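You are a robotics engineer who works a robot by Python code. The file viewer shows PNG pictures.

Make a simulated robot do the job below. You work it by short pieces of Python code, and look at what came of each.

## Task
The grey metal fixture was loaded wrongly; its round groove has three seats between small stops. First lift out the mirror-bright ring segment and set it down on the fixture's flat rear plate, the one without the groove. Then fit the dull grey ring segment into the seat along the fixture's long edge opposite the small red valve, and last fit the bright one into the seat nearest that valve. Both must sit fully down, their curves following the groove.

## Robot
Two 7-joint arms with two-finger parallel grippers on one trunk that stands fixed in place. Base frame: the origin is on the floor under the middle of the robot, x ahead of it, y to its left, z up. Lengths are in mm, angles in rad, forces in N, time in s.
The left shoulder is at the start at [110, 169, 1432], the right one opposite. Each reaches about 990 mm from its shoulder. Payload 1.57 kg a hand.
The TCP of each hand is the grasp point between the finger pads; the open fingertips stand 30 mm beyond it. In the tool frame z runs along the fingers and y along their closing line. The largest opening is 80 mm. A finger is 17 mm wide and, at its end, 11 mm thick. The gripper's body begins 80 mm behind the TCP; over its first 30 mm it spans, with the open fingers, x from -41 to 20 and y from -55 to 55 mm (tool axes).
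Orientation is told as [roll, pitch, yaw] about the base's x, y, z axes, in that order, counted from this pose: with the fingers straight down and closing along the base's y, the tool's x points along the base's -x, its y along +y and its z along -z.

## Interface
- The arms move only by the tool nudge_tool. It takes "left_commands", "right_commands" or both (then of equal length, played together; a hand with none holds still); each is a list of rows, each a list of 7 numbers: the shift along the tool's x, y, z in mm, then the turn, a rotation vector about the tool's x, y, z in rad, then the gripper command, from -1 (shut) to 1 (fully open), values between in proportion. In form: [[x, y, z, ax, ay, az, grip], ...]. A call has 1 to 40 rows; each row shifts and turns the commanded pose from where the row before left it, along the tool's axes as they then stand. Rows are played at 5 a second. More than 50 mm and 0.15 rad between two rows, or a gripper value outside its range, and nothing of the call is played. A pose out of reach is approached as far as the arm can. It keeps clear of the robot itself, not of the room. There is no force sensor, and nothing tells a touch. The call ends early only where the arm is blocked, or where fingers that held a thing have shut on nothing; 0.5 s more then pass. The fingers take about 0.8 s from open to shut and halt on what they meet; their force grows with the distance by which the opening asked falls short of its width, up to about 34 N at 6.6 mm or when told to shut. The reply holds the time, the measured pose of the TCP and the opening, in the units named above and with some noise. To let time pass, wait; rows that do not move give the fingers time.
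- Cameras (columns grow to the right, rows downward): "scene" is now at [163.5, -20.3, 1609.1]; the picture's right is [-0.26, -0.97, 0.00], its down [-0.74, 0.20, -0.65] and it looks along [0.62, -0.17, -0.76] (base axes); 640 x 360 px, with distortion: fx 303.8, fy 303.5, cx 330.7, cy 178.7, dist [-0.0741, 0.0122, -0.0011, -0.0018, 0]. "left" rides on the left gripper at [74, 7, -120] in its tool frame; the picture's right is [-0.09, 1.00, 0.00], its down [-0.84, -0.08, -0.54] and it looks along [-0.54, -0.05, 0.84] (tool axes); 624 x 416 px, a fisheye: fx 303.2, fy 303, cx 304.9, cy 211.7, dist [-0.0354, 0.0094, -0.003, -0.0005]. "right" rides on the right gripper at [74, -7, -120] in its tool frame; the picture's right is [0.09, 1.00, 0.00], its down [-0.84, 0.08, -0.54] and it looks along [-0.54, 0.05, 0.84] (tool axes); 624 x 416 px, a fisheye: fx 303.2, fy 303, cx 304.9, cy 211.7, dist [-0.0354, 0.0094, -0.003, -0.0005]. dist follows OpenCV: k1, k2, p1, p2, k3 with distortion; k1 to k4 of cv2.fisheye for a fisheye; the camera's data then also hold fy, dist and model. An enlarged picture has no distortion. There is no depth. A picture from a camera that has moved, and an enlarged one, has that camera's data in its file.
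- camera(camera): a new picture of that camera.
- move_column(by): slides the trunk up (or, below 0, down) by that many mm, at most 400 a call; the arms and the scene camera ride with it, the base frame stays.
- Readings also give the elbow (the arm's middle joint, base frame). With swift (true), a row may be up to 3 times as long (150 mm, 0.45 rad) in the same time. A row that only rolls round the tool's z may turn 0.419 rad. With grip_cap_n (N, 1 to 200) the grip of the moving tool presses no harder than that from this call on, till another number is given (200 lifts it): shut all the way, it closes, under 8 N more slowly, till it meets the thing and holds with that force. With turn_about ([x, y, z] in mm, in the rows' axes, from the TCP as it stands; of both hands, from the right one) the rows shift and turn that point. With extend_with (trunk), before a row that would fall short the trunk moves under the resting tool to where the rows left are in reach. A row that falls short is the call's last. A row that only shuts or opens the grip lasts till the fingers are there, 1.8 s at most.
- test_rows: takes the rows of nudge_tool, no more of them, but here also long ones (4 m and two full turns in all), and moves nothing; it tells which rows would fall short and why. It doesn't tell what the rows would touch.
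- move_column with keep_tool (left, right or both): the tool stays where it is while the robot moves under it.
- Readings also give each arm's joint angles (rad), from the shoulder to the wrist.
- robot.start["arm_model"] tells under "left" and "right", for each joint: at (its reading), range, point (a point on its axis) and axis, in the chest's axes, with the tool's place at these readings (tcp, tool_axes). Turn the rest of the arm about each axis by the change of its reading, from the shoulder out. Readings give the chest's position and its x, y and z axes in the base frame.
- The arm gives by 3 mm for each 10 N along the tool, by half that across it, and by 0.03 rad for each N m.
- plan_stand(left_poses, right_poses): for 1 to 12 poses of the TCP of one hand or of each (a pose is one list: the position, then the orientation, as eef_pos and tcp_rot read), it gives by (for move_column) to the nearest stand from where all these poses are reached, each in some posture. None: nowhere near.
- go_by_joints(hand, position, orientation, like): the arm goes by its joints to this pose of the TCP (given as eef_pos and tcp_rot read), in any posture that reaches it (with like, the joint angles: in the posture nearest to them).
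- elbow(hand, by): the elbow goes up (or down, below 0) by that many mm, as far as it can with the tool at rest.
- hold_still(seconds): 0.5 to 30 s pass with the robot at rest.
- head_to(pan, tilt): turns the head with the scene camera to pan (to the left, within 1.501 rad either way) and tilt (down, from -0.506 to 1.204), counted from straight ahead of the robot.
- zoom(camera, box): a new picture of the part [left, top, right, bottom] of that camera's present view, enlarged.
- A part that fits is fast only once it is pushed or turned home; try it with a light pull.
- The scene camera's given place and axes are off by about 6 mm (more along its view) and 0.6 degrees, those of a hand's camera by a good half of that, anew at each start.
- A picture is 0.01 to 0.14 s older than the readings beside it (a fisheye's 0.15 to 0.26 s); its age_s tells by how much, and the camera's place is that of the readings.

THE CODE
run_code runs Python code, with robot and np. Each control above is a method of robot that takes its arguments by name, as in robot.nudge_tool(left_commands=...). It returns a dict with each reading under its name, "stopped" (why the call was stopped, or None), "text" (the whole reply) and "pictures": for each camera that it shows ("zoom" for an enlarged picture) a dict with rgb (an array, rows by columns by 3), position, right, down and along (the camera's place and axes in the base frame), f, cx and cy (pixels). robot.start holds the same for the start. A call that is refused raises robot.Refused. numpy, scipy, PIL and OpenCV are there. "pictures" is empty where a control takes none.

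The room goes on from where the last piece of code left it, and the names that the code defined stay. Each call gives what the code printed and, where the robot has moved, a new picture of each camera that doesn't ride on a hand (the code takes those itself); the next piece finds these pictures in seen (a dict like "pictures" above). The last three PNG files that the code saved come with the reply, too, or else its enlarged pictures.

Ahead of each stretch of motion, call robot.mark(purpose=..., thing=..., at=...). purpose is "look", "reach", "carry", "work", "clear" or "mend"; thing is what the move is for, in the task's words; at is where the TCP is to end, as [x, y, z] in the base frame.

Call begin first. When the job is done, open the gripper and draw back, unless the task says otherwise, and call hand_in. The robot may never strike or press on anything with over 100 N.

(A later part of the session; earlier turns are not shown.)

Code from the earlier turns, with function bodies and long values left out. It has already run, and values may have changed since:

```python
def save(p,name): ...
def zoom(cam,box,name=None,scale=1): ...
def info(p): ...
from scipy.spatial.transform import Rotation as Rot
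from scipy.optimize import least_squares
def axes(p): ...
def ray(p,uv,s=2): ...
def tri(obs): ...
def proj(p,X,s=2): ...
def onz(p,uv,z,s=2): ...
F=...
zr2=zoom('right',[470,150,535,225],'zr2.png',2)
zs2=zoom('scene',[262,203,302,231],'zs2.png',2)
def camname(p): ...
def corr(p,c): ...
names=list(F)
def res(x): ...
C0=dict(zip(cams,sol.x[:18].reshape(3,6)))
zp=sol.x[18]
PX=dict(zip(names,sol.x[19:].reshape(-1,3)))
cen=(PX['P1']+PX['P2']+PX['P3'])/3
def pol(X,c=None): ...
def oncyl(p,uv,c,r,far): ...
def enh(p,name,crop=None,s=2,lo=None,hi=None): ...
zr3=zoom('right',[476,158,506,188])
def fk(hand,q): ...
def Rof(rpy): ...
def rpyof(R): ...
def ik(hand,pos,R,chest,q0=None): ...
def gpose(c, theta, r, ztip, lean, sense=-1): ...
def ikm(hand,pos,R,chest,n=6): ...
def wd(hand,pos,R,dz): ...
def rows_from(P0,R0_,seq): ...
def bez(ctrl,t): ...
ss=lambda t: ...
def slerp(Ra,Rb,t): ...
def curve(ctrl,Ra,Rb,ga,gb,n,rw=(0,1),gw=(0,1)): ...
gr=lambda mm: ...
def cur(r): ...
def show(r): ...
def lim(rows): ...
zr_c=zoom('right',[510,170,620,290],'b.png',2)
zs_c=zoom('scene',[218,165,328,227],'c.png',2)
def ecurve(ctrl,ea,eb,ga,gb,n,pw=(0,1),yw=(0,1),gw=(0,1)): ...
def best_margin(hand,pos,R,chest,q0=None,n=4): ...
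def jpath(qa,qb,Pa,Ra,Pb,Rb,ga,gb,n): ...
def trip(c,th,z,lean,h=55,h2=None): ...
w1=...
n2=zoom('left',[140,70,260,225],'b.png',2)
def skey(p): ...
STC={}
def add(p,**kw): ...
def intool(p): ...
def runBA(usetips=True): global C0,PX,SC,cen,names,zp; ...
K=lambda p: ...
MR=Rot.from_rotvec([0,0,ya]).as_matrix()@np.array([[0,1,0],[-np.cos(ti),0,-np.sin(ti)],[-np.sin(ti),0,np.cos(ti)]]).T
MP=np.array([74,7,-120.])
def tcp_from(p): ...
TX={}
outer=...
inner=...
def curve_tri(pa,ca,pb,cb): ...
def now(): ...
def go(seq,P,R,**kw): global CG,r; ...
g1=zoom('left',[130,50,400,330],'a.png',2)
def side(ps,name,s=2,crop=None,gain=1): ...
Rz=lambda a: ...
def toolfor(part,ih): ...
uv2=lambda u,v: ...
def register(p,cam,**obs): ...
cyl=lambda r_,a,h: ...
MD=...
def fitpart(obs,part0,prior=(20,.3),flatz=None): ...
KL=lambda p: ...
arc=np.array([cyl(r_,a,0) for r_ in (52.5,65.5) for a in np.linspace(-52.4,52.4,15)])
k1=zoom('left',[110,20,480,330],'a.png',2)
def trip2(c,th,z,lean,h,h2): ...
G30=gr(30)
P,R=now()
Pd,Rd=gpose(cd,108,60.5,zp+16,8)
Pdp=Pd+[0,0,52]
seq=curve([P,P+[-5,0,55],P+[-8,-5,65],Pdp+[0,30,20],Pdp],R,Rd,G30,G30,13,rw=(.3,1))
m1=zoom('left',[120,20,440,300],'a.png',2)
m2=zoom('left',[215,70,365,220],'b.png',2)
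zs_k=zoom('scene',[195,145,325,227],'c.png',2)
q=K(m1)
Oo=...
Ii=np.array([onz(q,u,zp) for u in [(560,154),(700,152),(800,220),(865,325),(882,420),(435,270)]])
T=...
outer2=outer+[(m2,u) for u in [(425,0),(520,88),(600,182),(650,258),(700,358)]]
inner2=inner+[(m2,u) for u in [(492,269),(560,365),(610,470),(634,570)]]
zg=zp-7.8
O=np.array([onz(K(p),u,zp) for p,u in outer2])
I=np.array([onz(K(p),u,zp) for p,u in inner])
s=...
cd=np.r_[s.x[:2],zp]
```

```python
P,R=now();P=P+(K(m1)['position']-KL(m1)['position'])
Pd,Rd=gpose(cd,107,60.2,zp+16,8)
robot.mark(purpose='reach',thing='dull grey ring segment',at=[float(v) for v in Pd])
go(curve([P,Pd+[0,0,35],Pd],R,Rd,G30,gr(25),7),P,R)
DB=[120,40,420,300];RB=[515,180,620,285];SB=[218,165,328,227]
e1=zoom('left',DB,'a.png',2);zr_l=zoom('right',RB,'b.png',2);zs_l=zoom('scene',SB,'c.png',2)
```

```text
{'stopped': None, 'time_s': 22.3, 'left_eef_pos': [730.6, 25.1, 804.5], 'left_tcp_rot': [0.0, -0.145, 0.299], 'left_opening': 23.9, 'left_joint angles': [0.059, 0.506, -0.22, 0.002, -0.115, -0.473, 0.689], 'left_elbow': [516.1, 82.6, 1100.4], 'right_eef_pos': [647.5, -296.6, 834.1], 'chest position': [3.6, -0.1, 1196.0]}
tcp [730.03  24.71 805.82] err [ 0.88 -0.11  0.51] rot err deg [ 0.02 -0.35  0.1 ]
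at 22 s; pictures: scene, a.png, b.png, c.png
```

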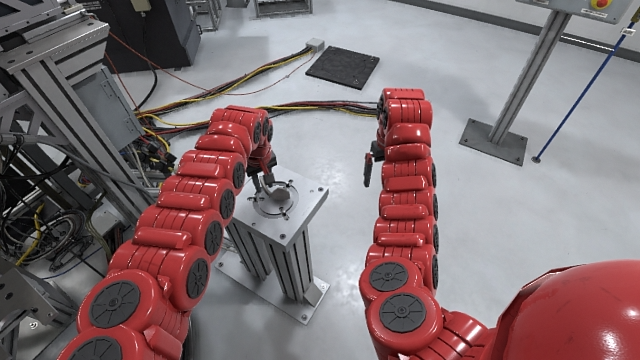

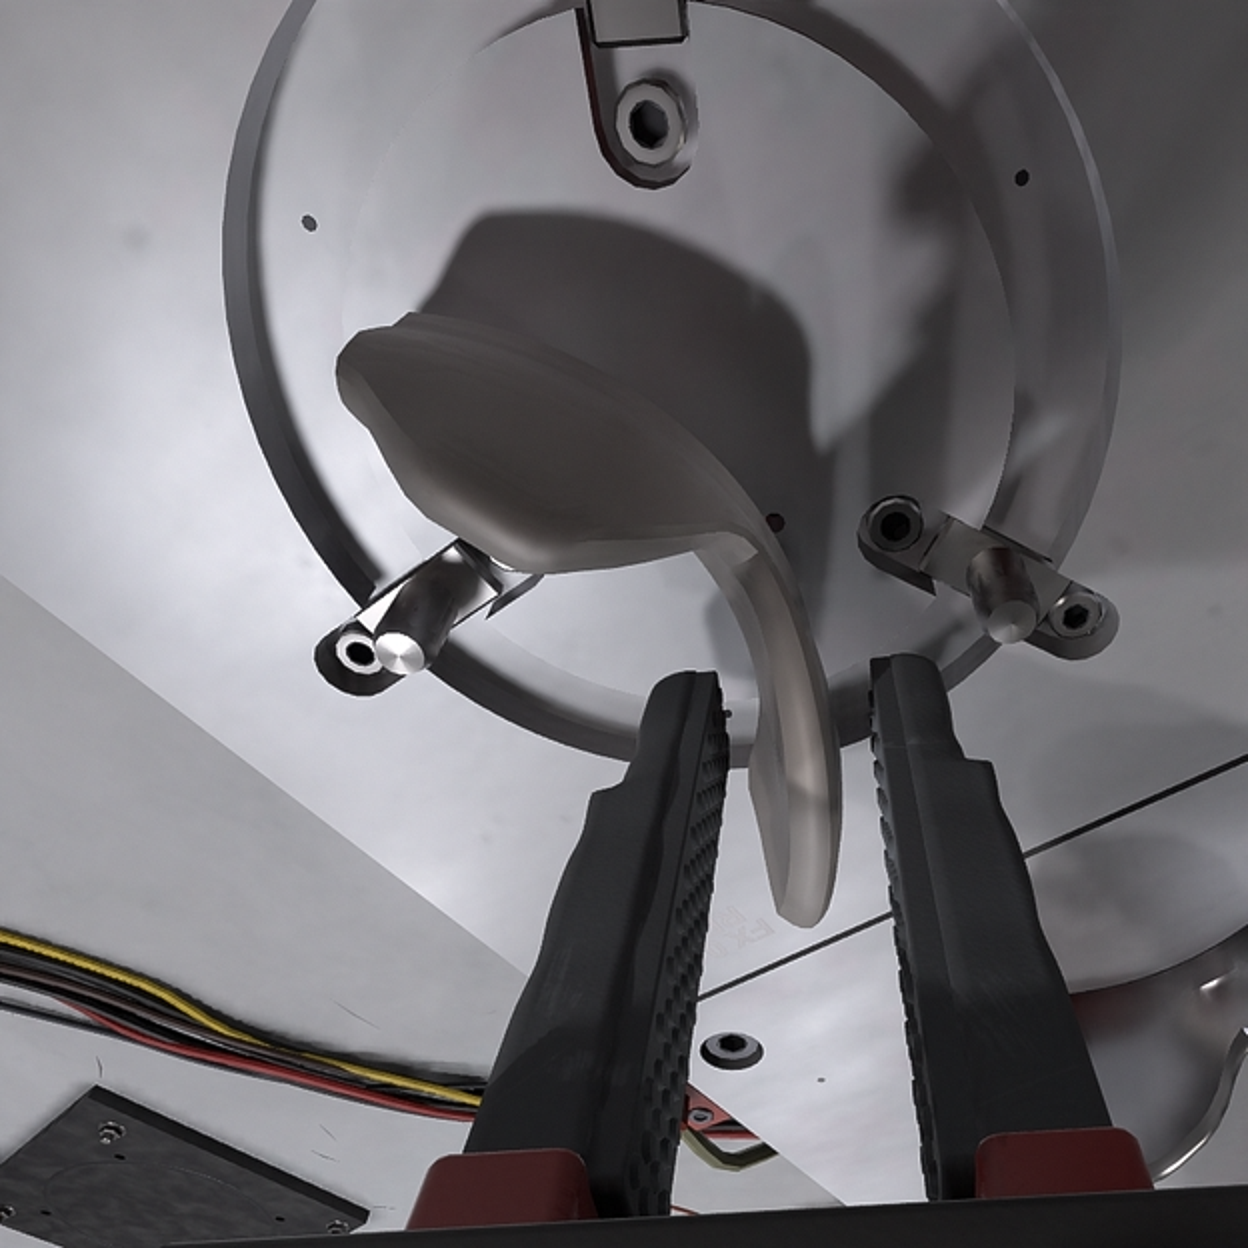

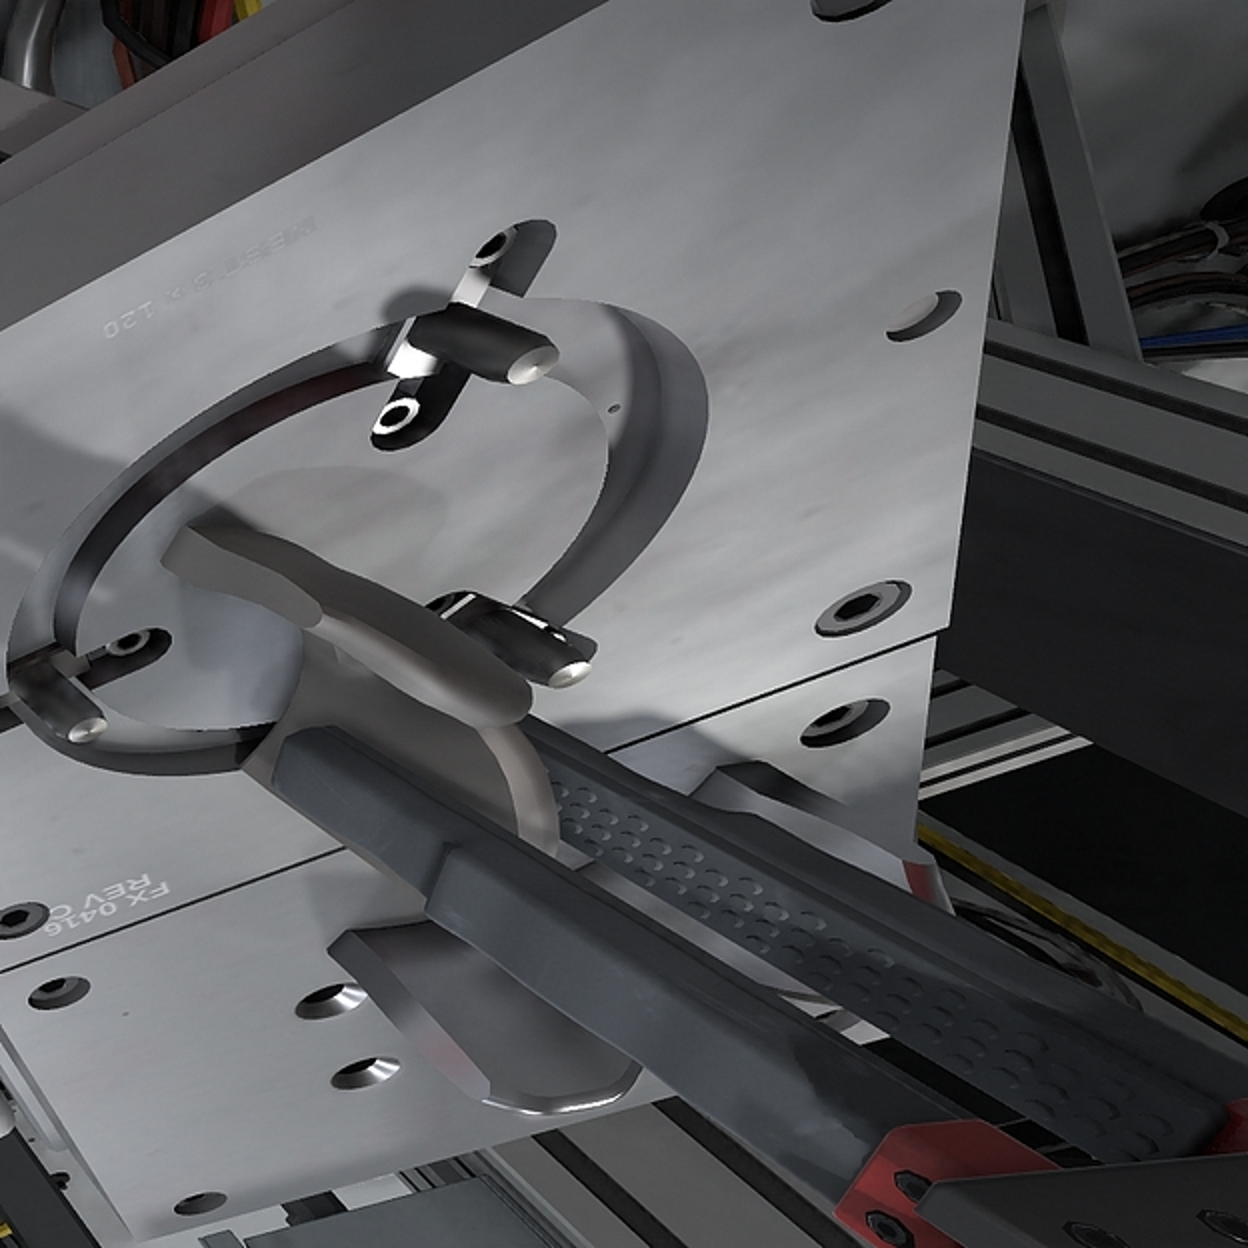

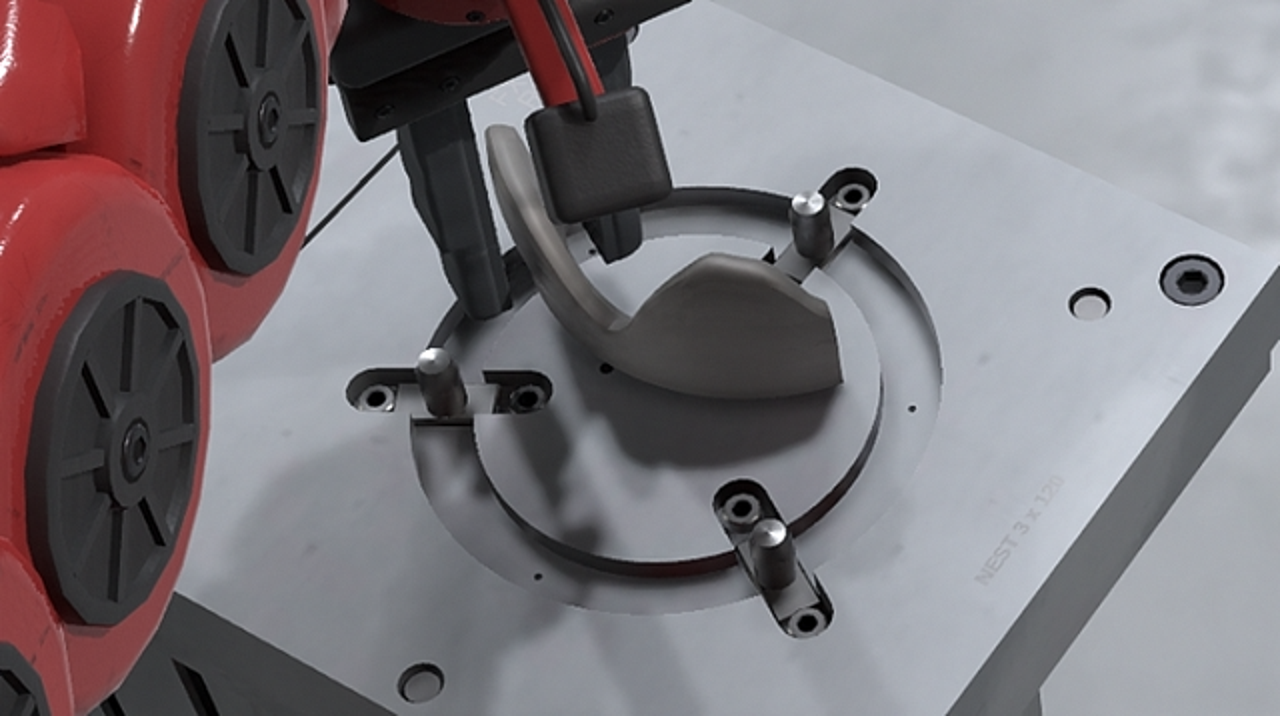

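```python
ce1=register(e1,'left',d1=(309,223),d4=(1022,177),d3=(775,522),P2=(399,654),P3=(1012,621),E=(732,1050))
# extra model points on the dull segment, from views in which it still lies untouched
cr=register(zr_l,'right',P1=(533,365),P2=(87,730),P3=(571,673),d4=(614,409),W1=(924,315),D=(864,607),Fs=(845,721),E=(59,993),h2=(331,1001),h4=(365,1072),G=(200,1203))
cs=register(zs_l,'scene',P1=(769,533),P2=(808,203),P3=(432,360),d4=(538,577),d1=(912,409),d3=(606,368),W1=(421,683),W2=(1090,303),B=(1192,280))
dull0=(cd.copy(),Rz(135.2))
loc=lambda X,part:part[1].T@(X-part[0])
for k in ['LBO','LBI','LTI','HBI','HTI']: MD[k]=loc(TX[k],dull0)
for k in MD: print(k,MD[k],proj(corr(e1,ce1),dull0[0]+dull0[1]@MD[k])[0],proj(corr(zr_l,cr),dull0[0]+dull0[1]@MD[k])[0],proj(corr(zs_l,cs),dull0[0]+dull0[1]@MD[k])[0])
r=robot.nudge_tool(left_commands=[[0,0,0,0,0,0,-1]]);show(r);CG=-1
e2=zoom('left',DB,'a.png',2);zr_m=zoom('right',RB,'b.png',2);zs_m=zoom('scene',SB,'c.png',2)
```

```text
reg left [-0.47 -0.69  0.34] [0.1  0.01 0.03] rms 0.6888866596891846
reg right [-0.22  0.32  0.54] [0.13 0.02 0.04] rms 0.871360750595498
reg scene [-0.07 -0.01  0.47] [-0.01  0.01  0.05] rms 0.5744337119711231
LBO [38.4  49.93  0.32] [409.12 311.43] [186.4  526.03] [842.8  382.52]
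LBI [32.15 42.34 -0.02] [420.61 383.45] [160.94 561.3 ] [832.13 353.76]
L3 [39.9  51.63 20.4 ] [359.01 333.66] [278.55 575.15] [836.99 341.19]
L4 [39.57 51.19 28.8 ] [336.29 358.47] [316.81 604.07] [832.86 318.81]
L5 [38.77 50.16 30.4 ] [334.21 374.28] [320.8  614.54] [830.57 310.9 ]
LTI [36.15 46.74 29.28] [346.34 408.87] [302.85 627.73] [825.59 300.72]
HBI [ 32.23 -42.28   0.95] [751.17 762.19] [240.33 768.44] [561.85 221.41]
HTI [ 36.91 -45.22  41.63] [777.11 911.93] [431.3  905.75] [514.76 127.43]
K [47.4  24.15 47.3 ] [514.88 572.78] [482.3 731.2] [713.65 250.27]
{'stopped': None, 'time_s': 22.8, 'left_eef_pos': [730.5, 23.2, 806.2], 'left_tcp_rot': [-0.003, -0.146, 0.299], 'left_opening': 11.6, 'left_joint angles': [0.054, 0.506, -0.216, 0.003, -0.11, -0.475, 0.686], 'left_elbow': [514.2, 83.2, 1103.3], 'right_eef_pos': [647.2, -296.8, 834.2], 'chest position': [4.2, -1.5, 1197.0]}
at 23 s; pictures: scene, a.png, b.png, c.png
```

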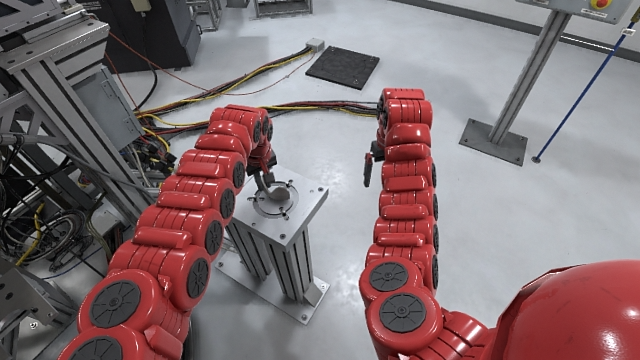

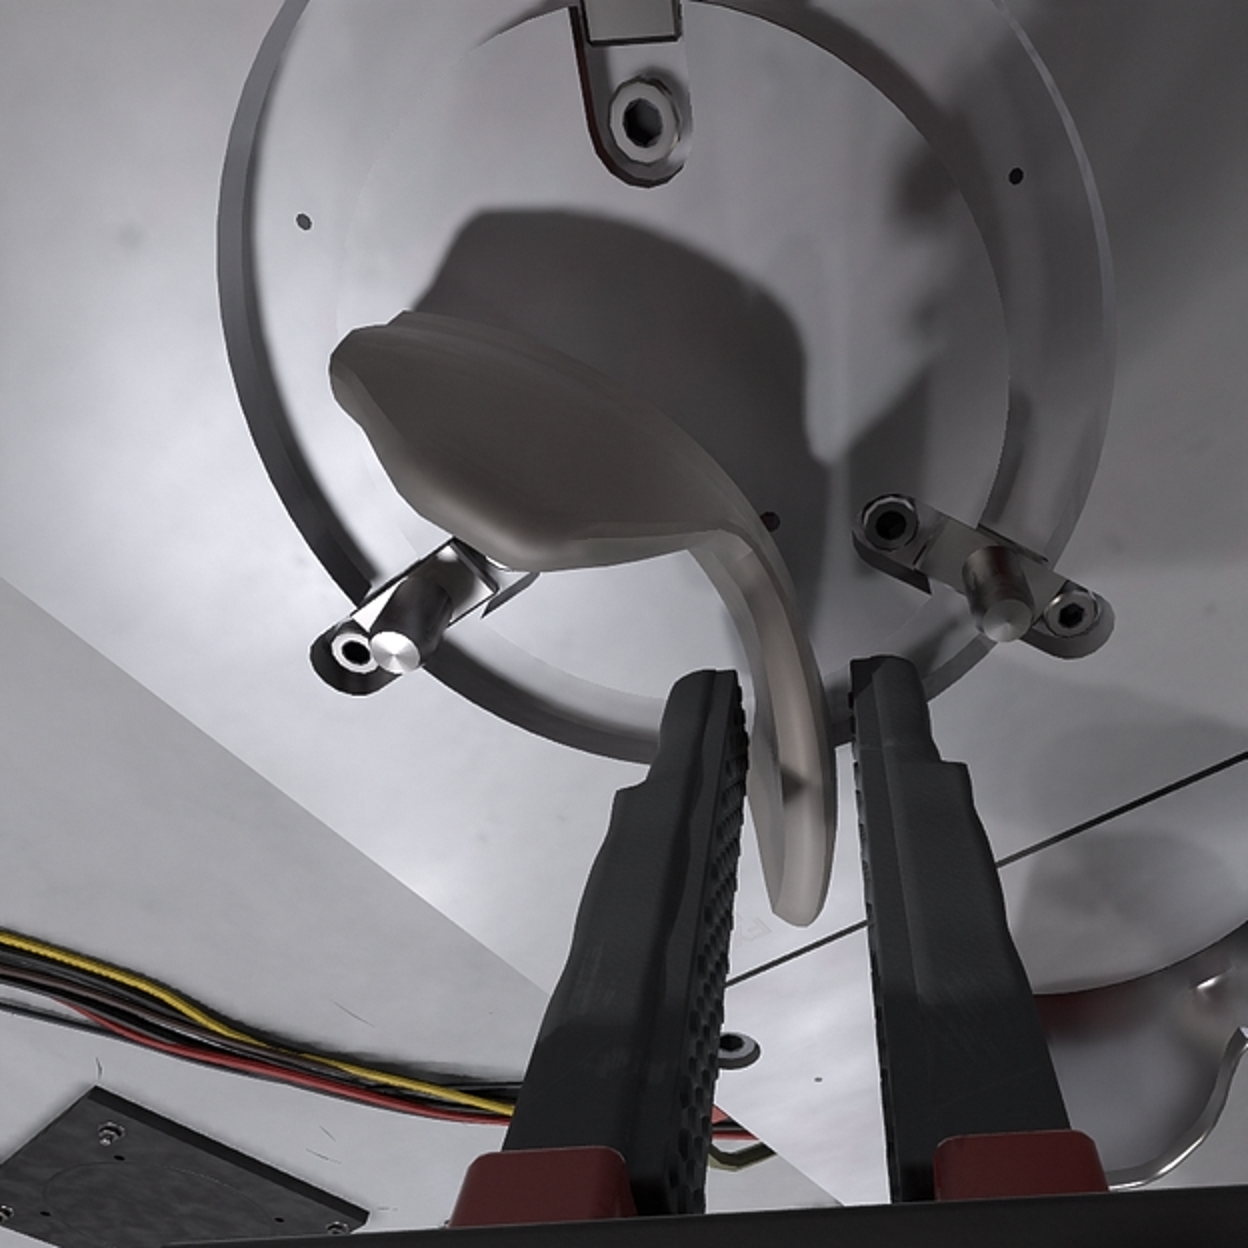

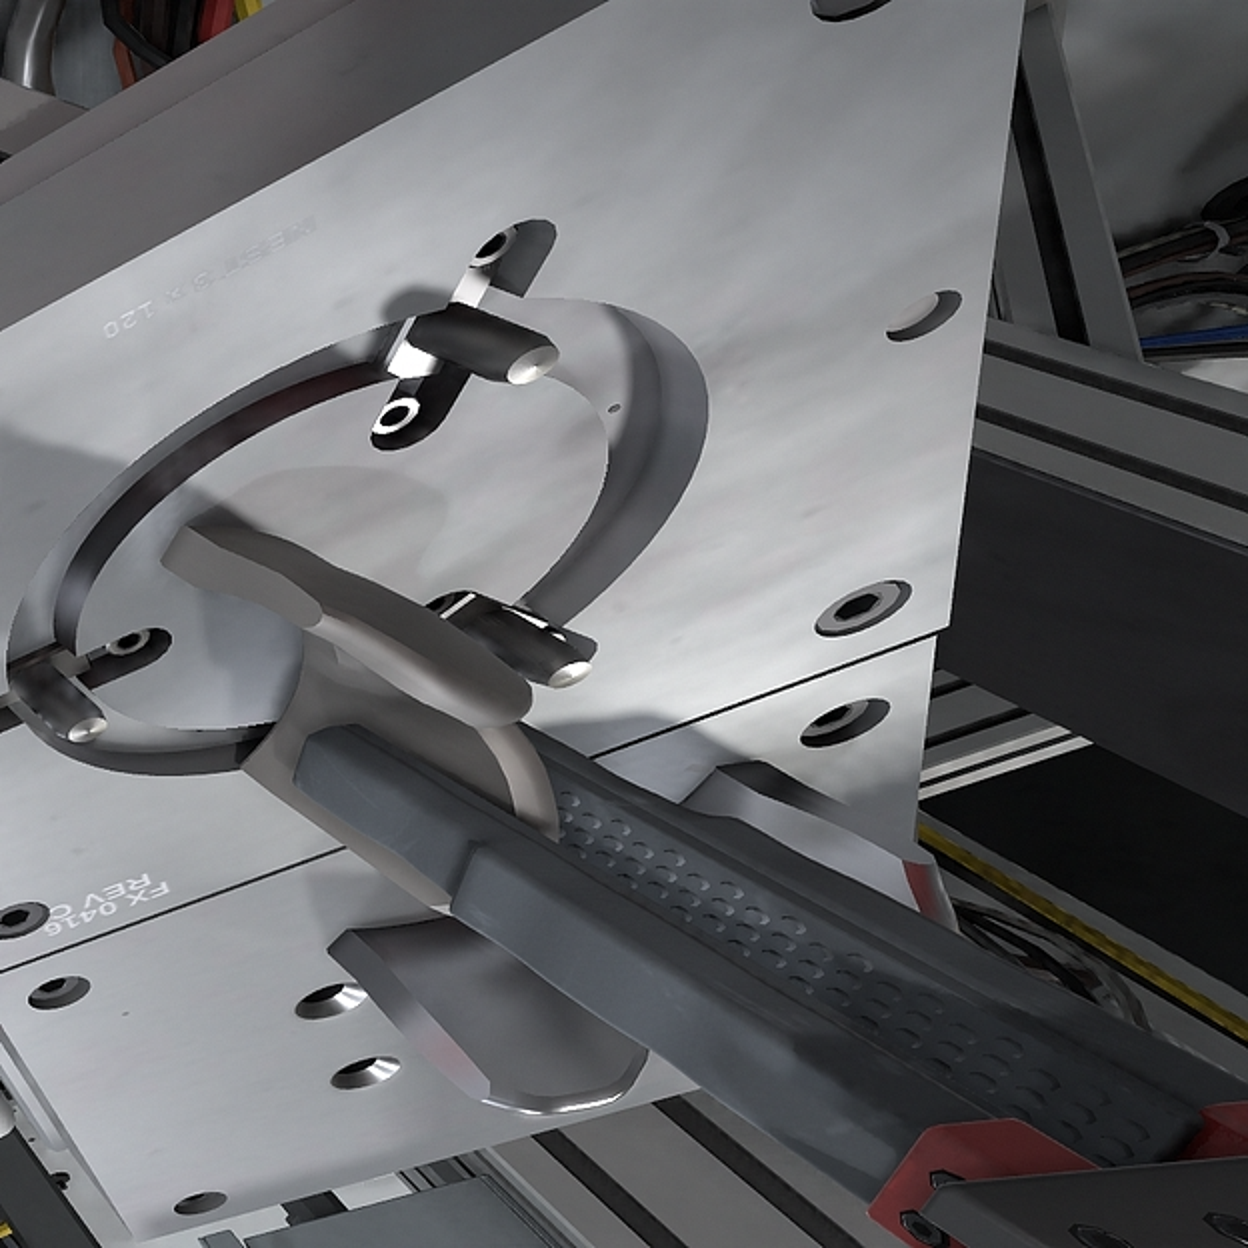

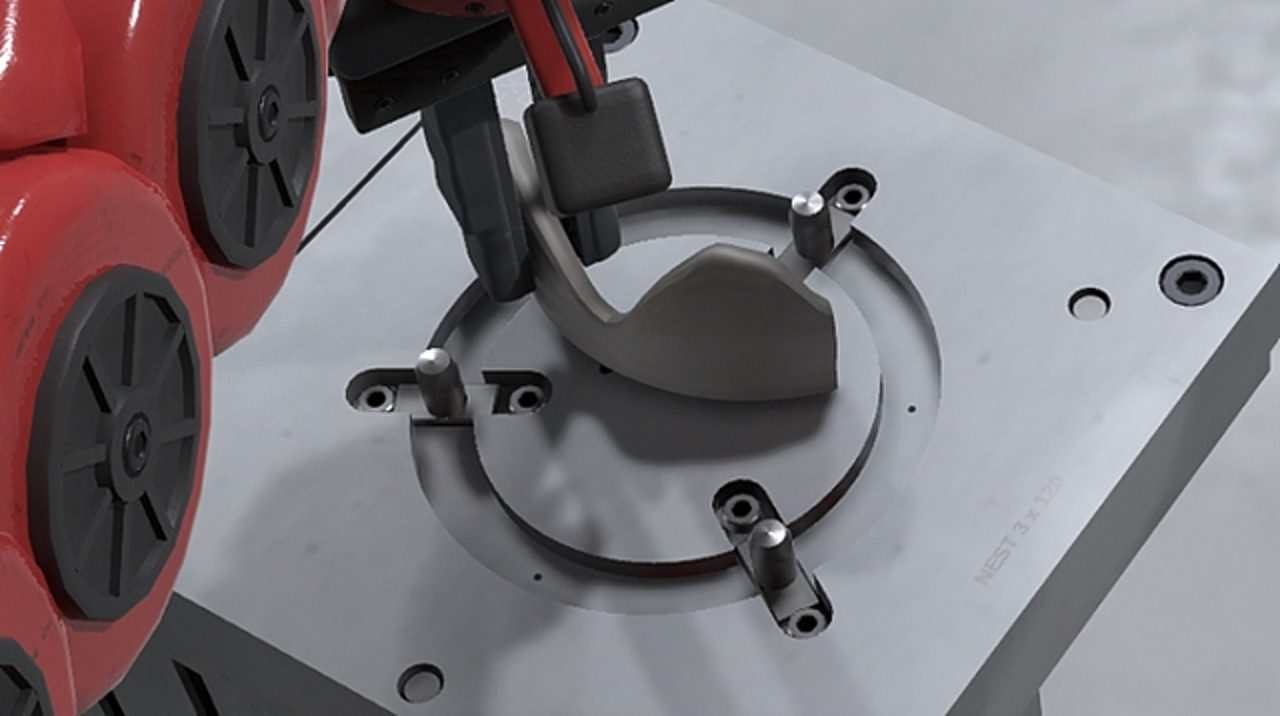

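```python
e2=zoom('left',DB,'a.png',2);zr_m=zoom('right',RB,'b.png',2);zs_m=zoom('scene',SB,'c.png',2)
a,b=now();print(a,np.degrees(rpyof(b)))
```

```text
[730.96  23.96 807.46] [-0.25 -8.36 17.1 ]
at 23 s; pictures: a.png, b.png, c.png
```

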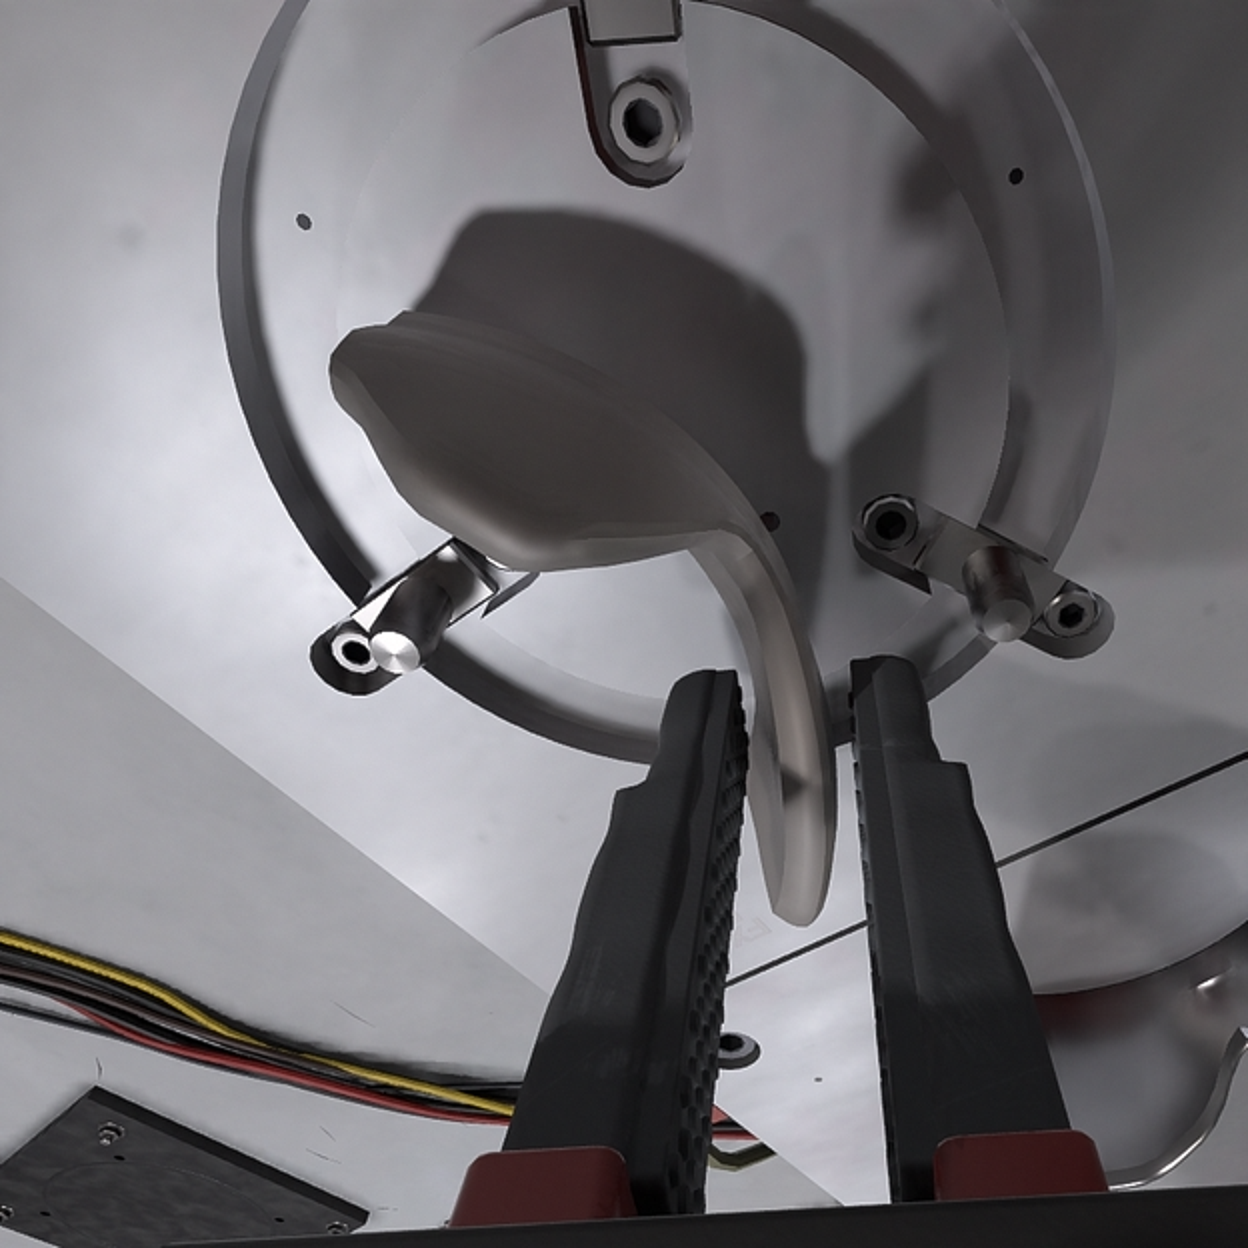

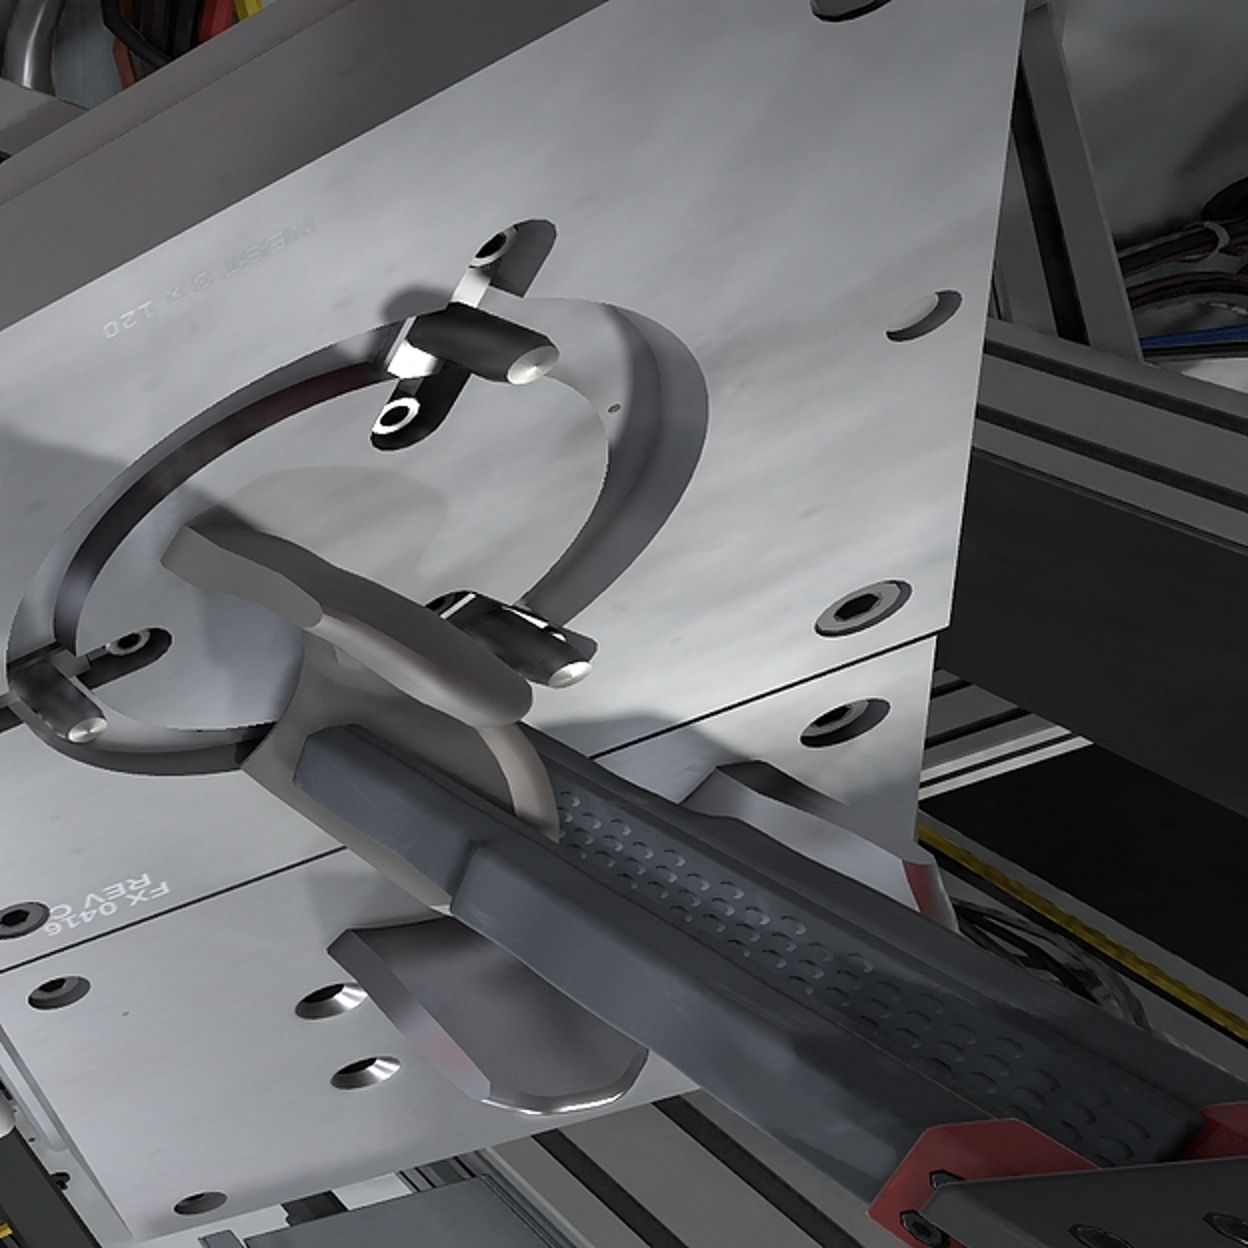

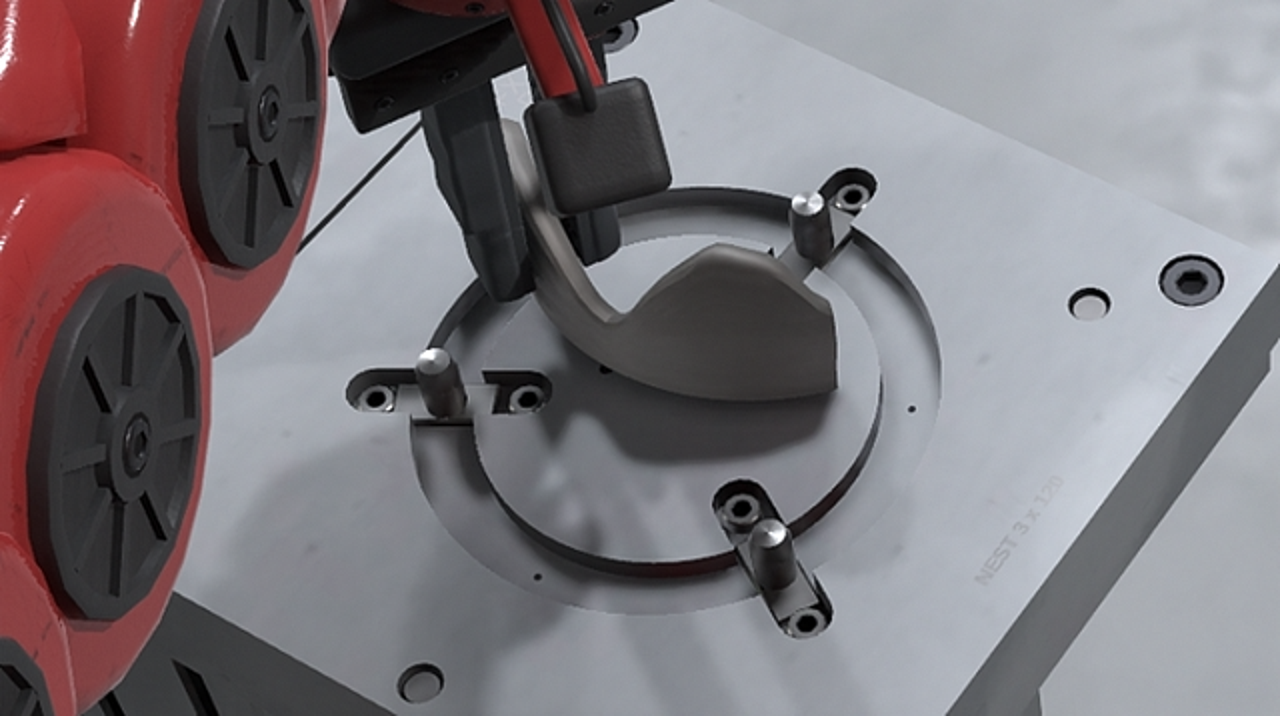

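```python
P,R=now()
robot.mark(purpose='carry',thing='dull grey ring segment',at=[float(v) for v in gpose(cen,107,61,zg+16,8)[0]])
go(curve([P,P+[0,0,16],P+[-6,4,24]],R,R,-1,-1,6),P,R)
e3=zoom('left',DB,'a.png',2);zr_n=zoom('right',RB,'b.png',2);zs_n=zoom('scene',SB,'c.png',2)
```

```text
{'stopped': None, 'time_s': 24.5, 'left_eef_pos': [724.3, 27.2, 828.4], 'left_tcp_rot': [-0.002, -0.146, 0.299], 'left_opening': 11.1, 'left_joint angles': [0.202, 0.532, -0.316, -0.012, -0.082, -0.476, 0.737], 'left_elbow': [515.0, 96.1, 1125.0], 'right_eef_pos': [647.7, -296.6, 834.0], 'chest position': [3.8, -0.8, 1198.6]}
tcp [724.05  28.72 829.46] err [-0.91  0.76 -2.01] rot err deg [0.11 0.16 0.03]
at 24 s; pictures: scene, a.png, b.png, c.png
```

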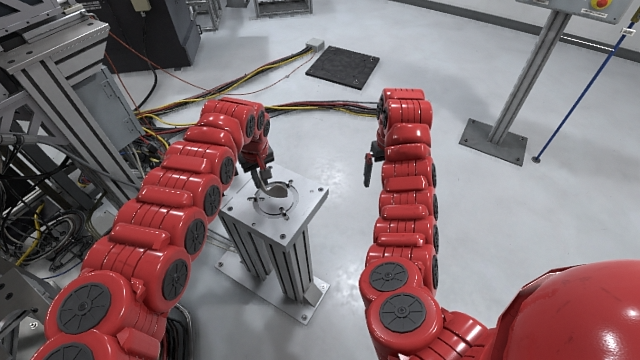

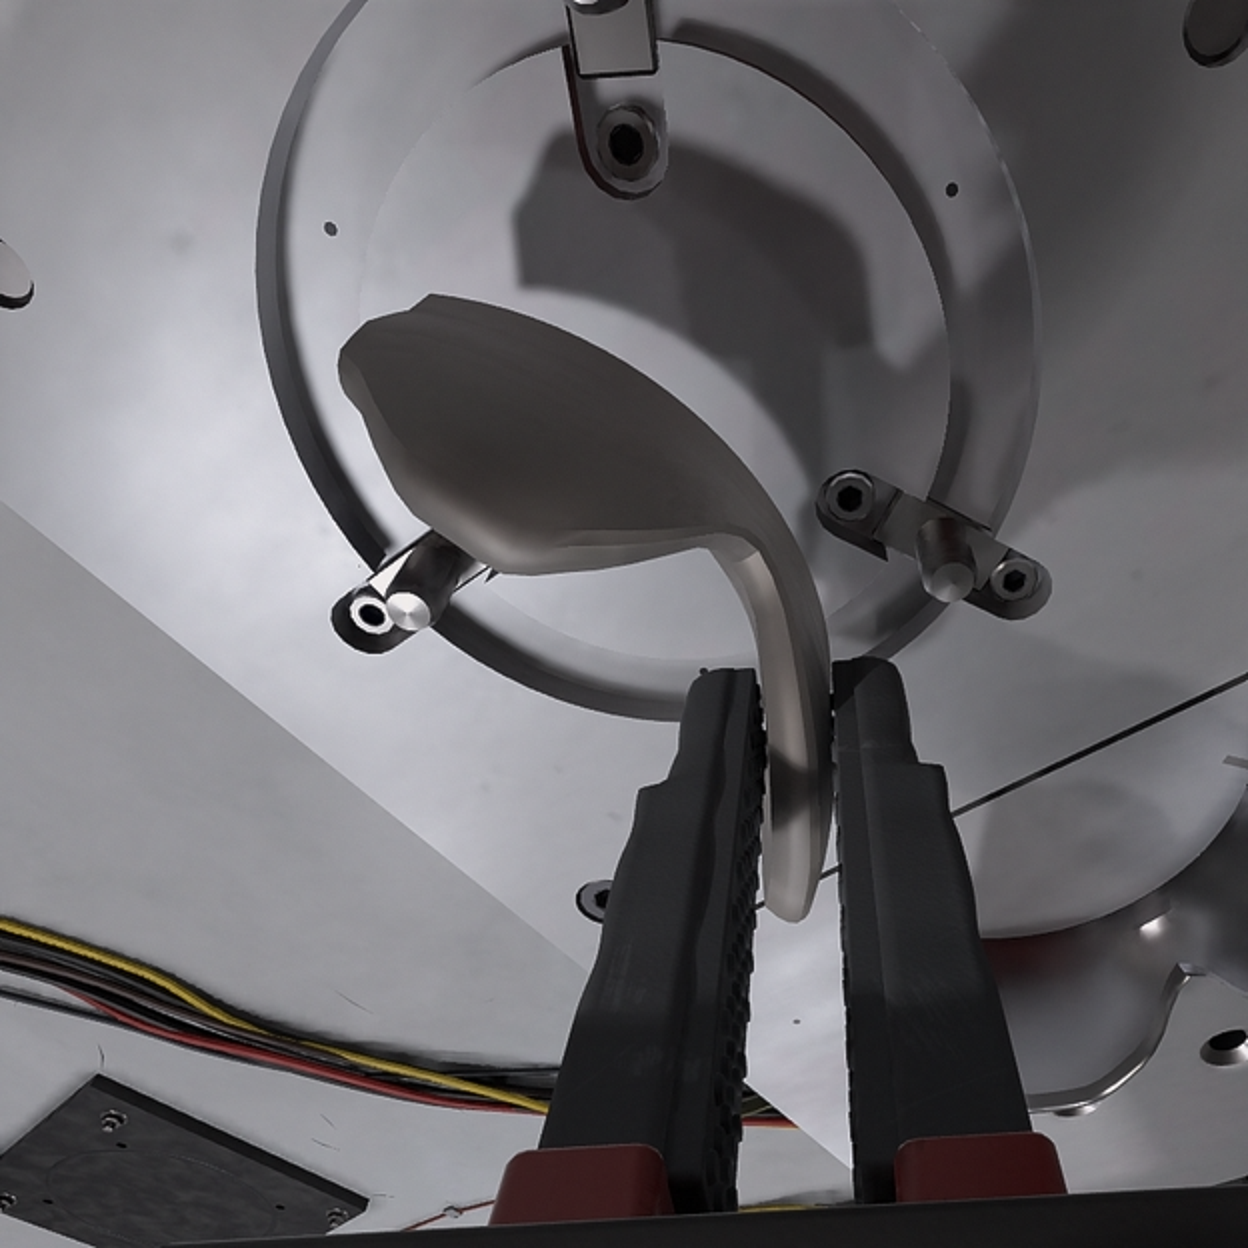

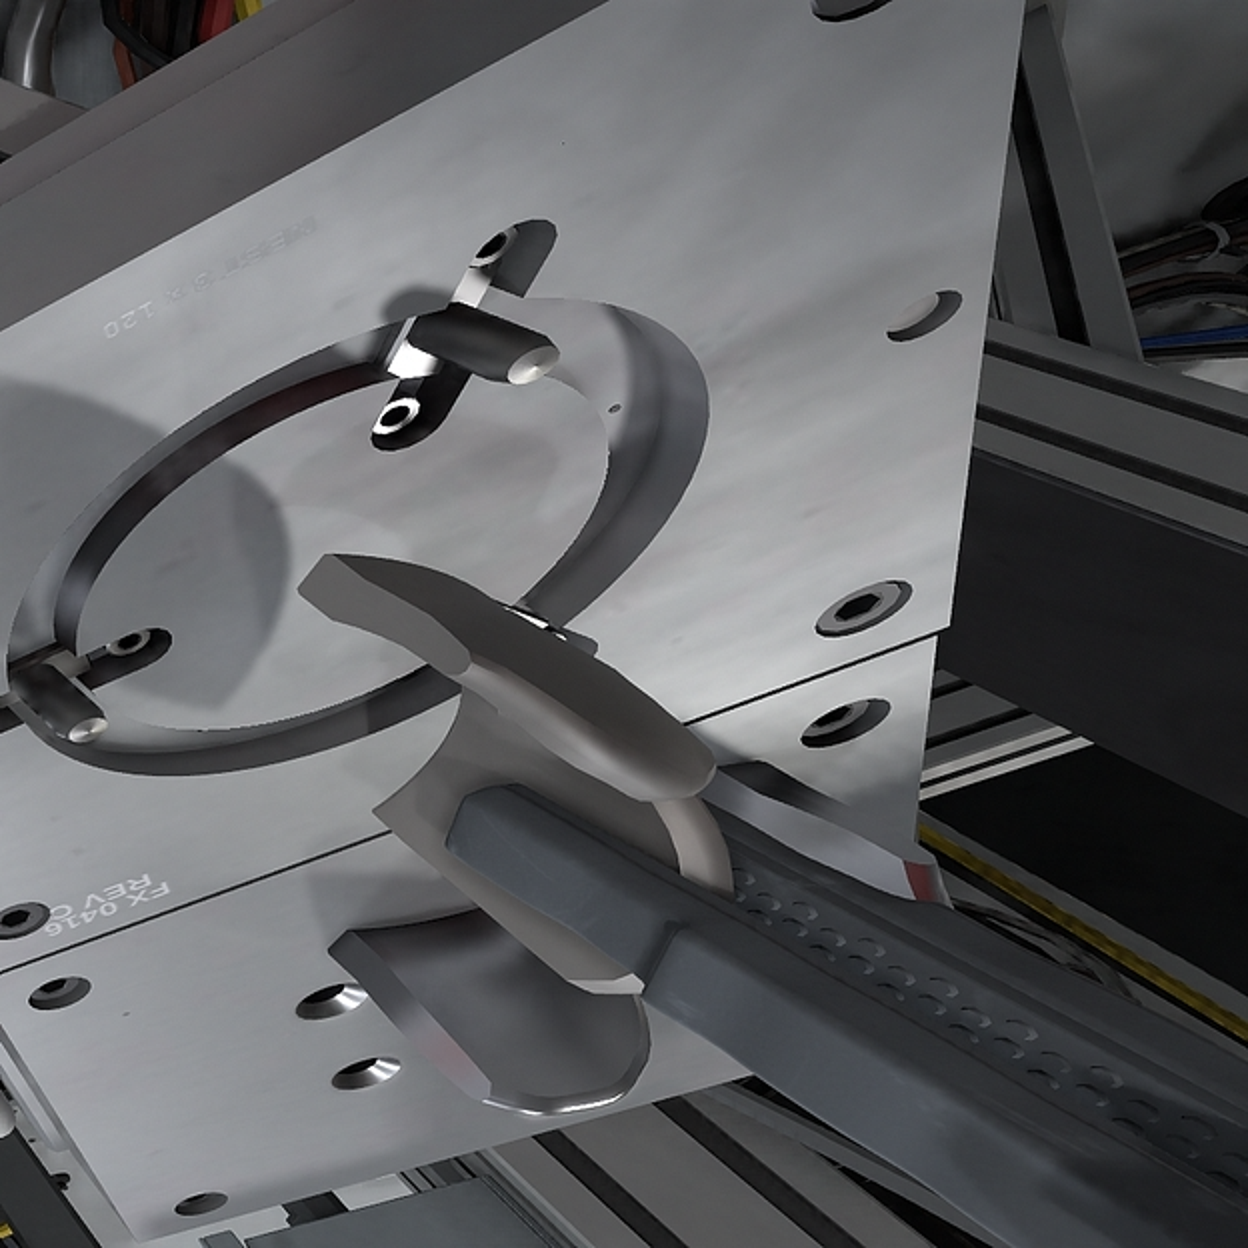

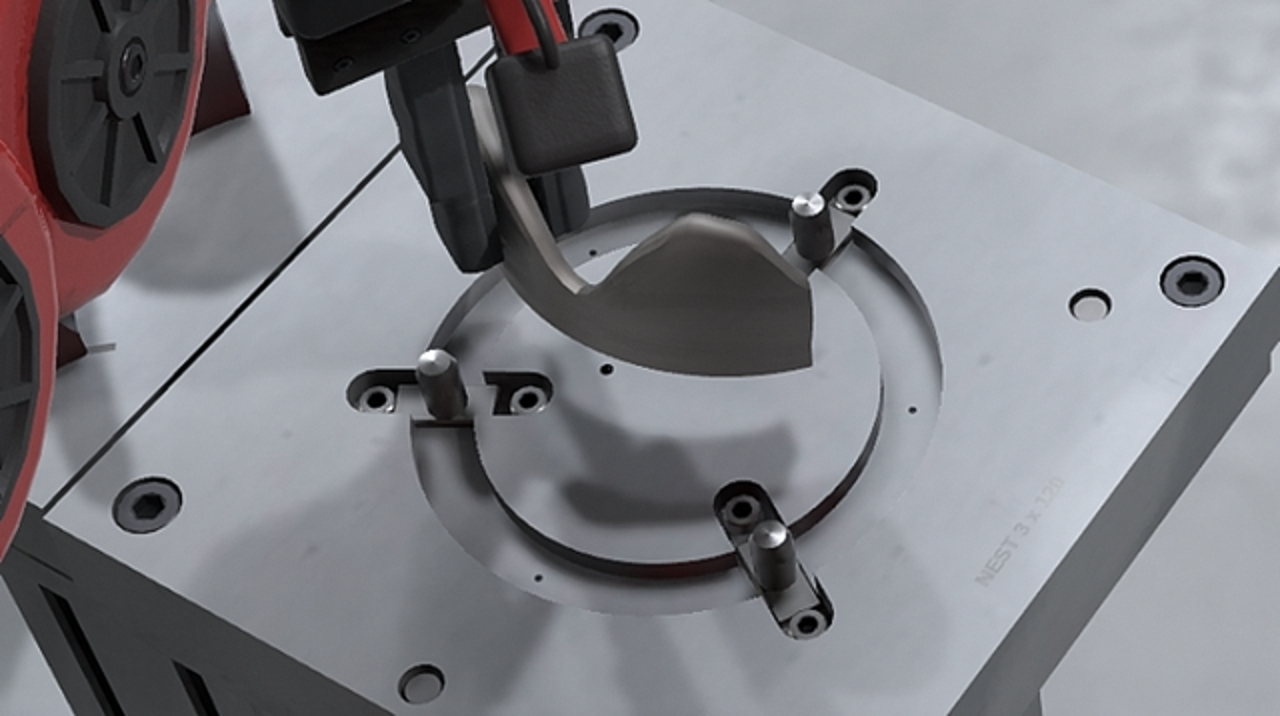

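```python
def fitpart(obs,part0,prior=(20,.3),flatz=None,verbose=True):
    def f(x):
        Rp=Rot.from_rotvec(x[3:]).as_matrix()@part0[1];Pp=part0[0]+x[:3];rr=[];cv=[]
        for p,o in obs:
            for k,uv in o.items():
                if k in('outer','inner'):
                    for u in uv:
                        oo,dd=ray(p,u);oo=Rp.T@(oo-Pp);dd=Rp.T@dd;X=oo+dd*(0.4-oo[2])/dd[2]
                        cv.append((np.hypot(*X[:2])-(62.9 if k=='outer' else 52.7))/.6)
                else:
                    oo,dd=ray(p,uv);rr.append(np.cross(Pp+Rp@MD[k]-oo,dd)/.4)
        f.n=len(rr);f.m=len(cv)
        rr+= [np.array(cv),x[:3]/prior[0],x[3:]/prior[1]]
        if flatz is not None: rr.append(np.r_[(Pp[2]-flatz)/.05,Rp[:2,2]/.001])
        return np.concatenate(rr)
    s=least_squares(f,np.zeros(6),x_scale=[1,1,1,.02,.02,.02],loss='soft_l1');x=s.x
    out=part0[0]+x[:3],Rot.from_rotvec(x[3:]).as_matrix()@part0[1]
    print('res mm',np.linalg.norm(s.fun[:3*f.n].reshape(-1,3),axis=1)*.4,s.fun[3*f.n:3*f.n+f.m]*.6)
    print(' centre',out[0],'rpy',np.degrees(Rot.from_matrix(out[1]).as_euler('xyz')))
    print(' foot pts polar',[pol(out[0]+out[1]@cyl(57.8,a,0)) for a in (52.4,0,-52.4)])
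    return out
def tcp_reg(p,c):
    M=axes(corr(p,c));pos=corr(p,c)['position'];c0=C0['left']
    Mn=M@Rot.from_rotvec(c0[3:]).as_matrix().T;R=Mn@MR.T;return pos-Mn@c0[:3]-R@MP,R
cl=register(e3,'left',d1=(331,229),d4=(952,189),P2=(408,610),P3=(950,581),h1=(1226,1047))
cr=register(zr_n,'right',P1=(533,365),P2=(87,730),d4=(615,409),W1=(924,315),D=(864,607),Fs=(845,721),E=(59,993),h2=(331,1001),h4=(365,1072),G=(200,1203))
cs=register(zs_n,'scene',P1=(769,534),P2=(808,204),P3=(433,361),d4=(539,578),d1=(912,410),d3=(607,369),d2=(593,253),W1=(421,684),W2=(1090,304),B=(1192,281),D=(147,504))
fp=fitpart([(corr(e3,cl),dict(LBO=(431,293),HTI=(765,905),L3=(368,321),L4=(340,349),outer=[(520,313),(600,348),(680,401),(750,473),(800,555)])),
(corr(zr_n,cr),dict(LBO=(325,554),LBI=(297,587),LTI=(453,680),HBI=(372,812),HTI=(565,980),inner=[(462,705),(440,745),(405,785)])),
(corr(zs_n,cs),dict(LBO=(812,365),outer=[(720,376),(640,364),(580,342),(530,305)]))],(dull0[0]+[-6,4,22],dull0[1]))
P,R=tcp_reg(e3,cl);print(P,now()[0])
ihd=(R.T@(fp[0]-P),R.T@fp[1])
def seat(a,h=0,out=1.2): return (np.r_[cen[:2],zg+h]+cyl(out,a,0),Rz(a))
Ps,Rs=toolfor(seat(134.9),ihd);print(Ps,np.degrees(rpyof(Rs)))
seq=curve([P,P+[-12,7,3],Ps+[6,-4,40],Ps+[0,0,34],Ps+[0,0,25]],R,Rs,-1,-1,10,rw=(0,.6))
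for Pn,Rn,g in seq:
    pts=Pn+(ihd[0]+arc@ihd[1].T)@Rn.T
    print(Pn,'pin clear',min(np.linalg.norm(pts[:,:2]-PX[k][:2],axis=1).min() for k in ['P1','P2','P3']).round(1),'low',(pts[:,2].min()-zp).round(1))
print(robot.test_rows(left_commands=rows_from(P,R,seq+[(Ps-[0,0,2],Rs,-1),(Ps+[0,0,50],Rs,-1)]))['text'])
```

```text
reg left [ 8.8   3.64 13.05] [ 3.28 -2.45 -1.43] rms 14.968368731393559
reg right [-0.11  0.03  0.31] [0.1  0.02 0.03] rms 0.5823400687631349
reg scene [0.09 0.07 0.16] [-0.01  0.    0.02] rms 0.6096645741937432
res mm [0.24 5.15 1.49 2.15 1.03 1.03 0.9  0.36 0.24 2.36] [ 0.3   0.32  0.42  0.12 -0.48  0.3  -0.21  0.43 -0.52 -1.53 -1.66 -2.24]
 centre [743.84 -21.65 773.83] rpy [ -0.83  -7.73 135.48]
 foot pts polar [array([  31.9 , -108.89,   18.31]), array([19.  , 71.84, 22.  ]), array([64.35, 32.93, 19.63])]
[728.41  32.55 817.32] [724.05  28.72 829.46]
[677.91  59.86 787.9 ] [-9.83 -7.64 17.14]
[726.91  33.41 817.69] pin clear 18.8 low 18.6
[722.8   35.69 818.67] pin clear 16.5 low 20.2
[716.69  38.99 820.01] pin clear 12.0 low 22.4
[709.2   42.97 821.39] pin clear 8.6 low 24.7
[700.99  47.31 822.5 ] pin clear 3.5 low 26.5
[692.74  51.68 822.91] pin clear 2.2 low 27.2
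[685.23  55.72 822.03] pin clear 3.9 low 26.3
[679.76  58.76 818.93] pin clear 8.9 low 23.2
[678.01  59.79 814.67] pin clear 9.9 low 19.0
[677.91  59.86 812.9 ] pin clear 9.9 low 17.2
every row is in reach
at 24 s; pictures: scene
```

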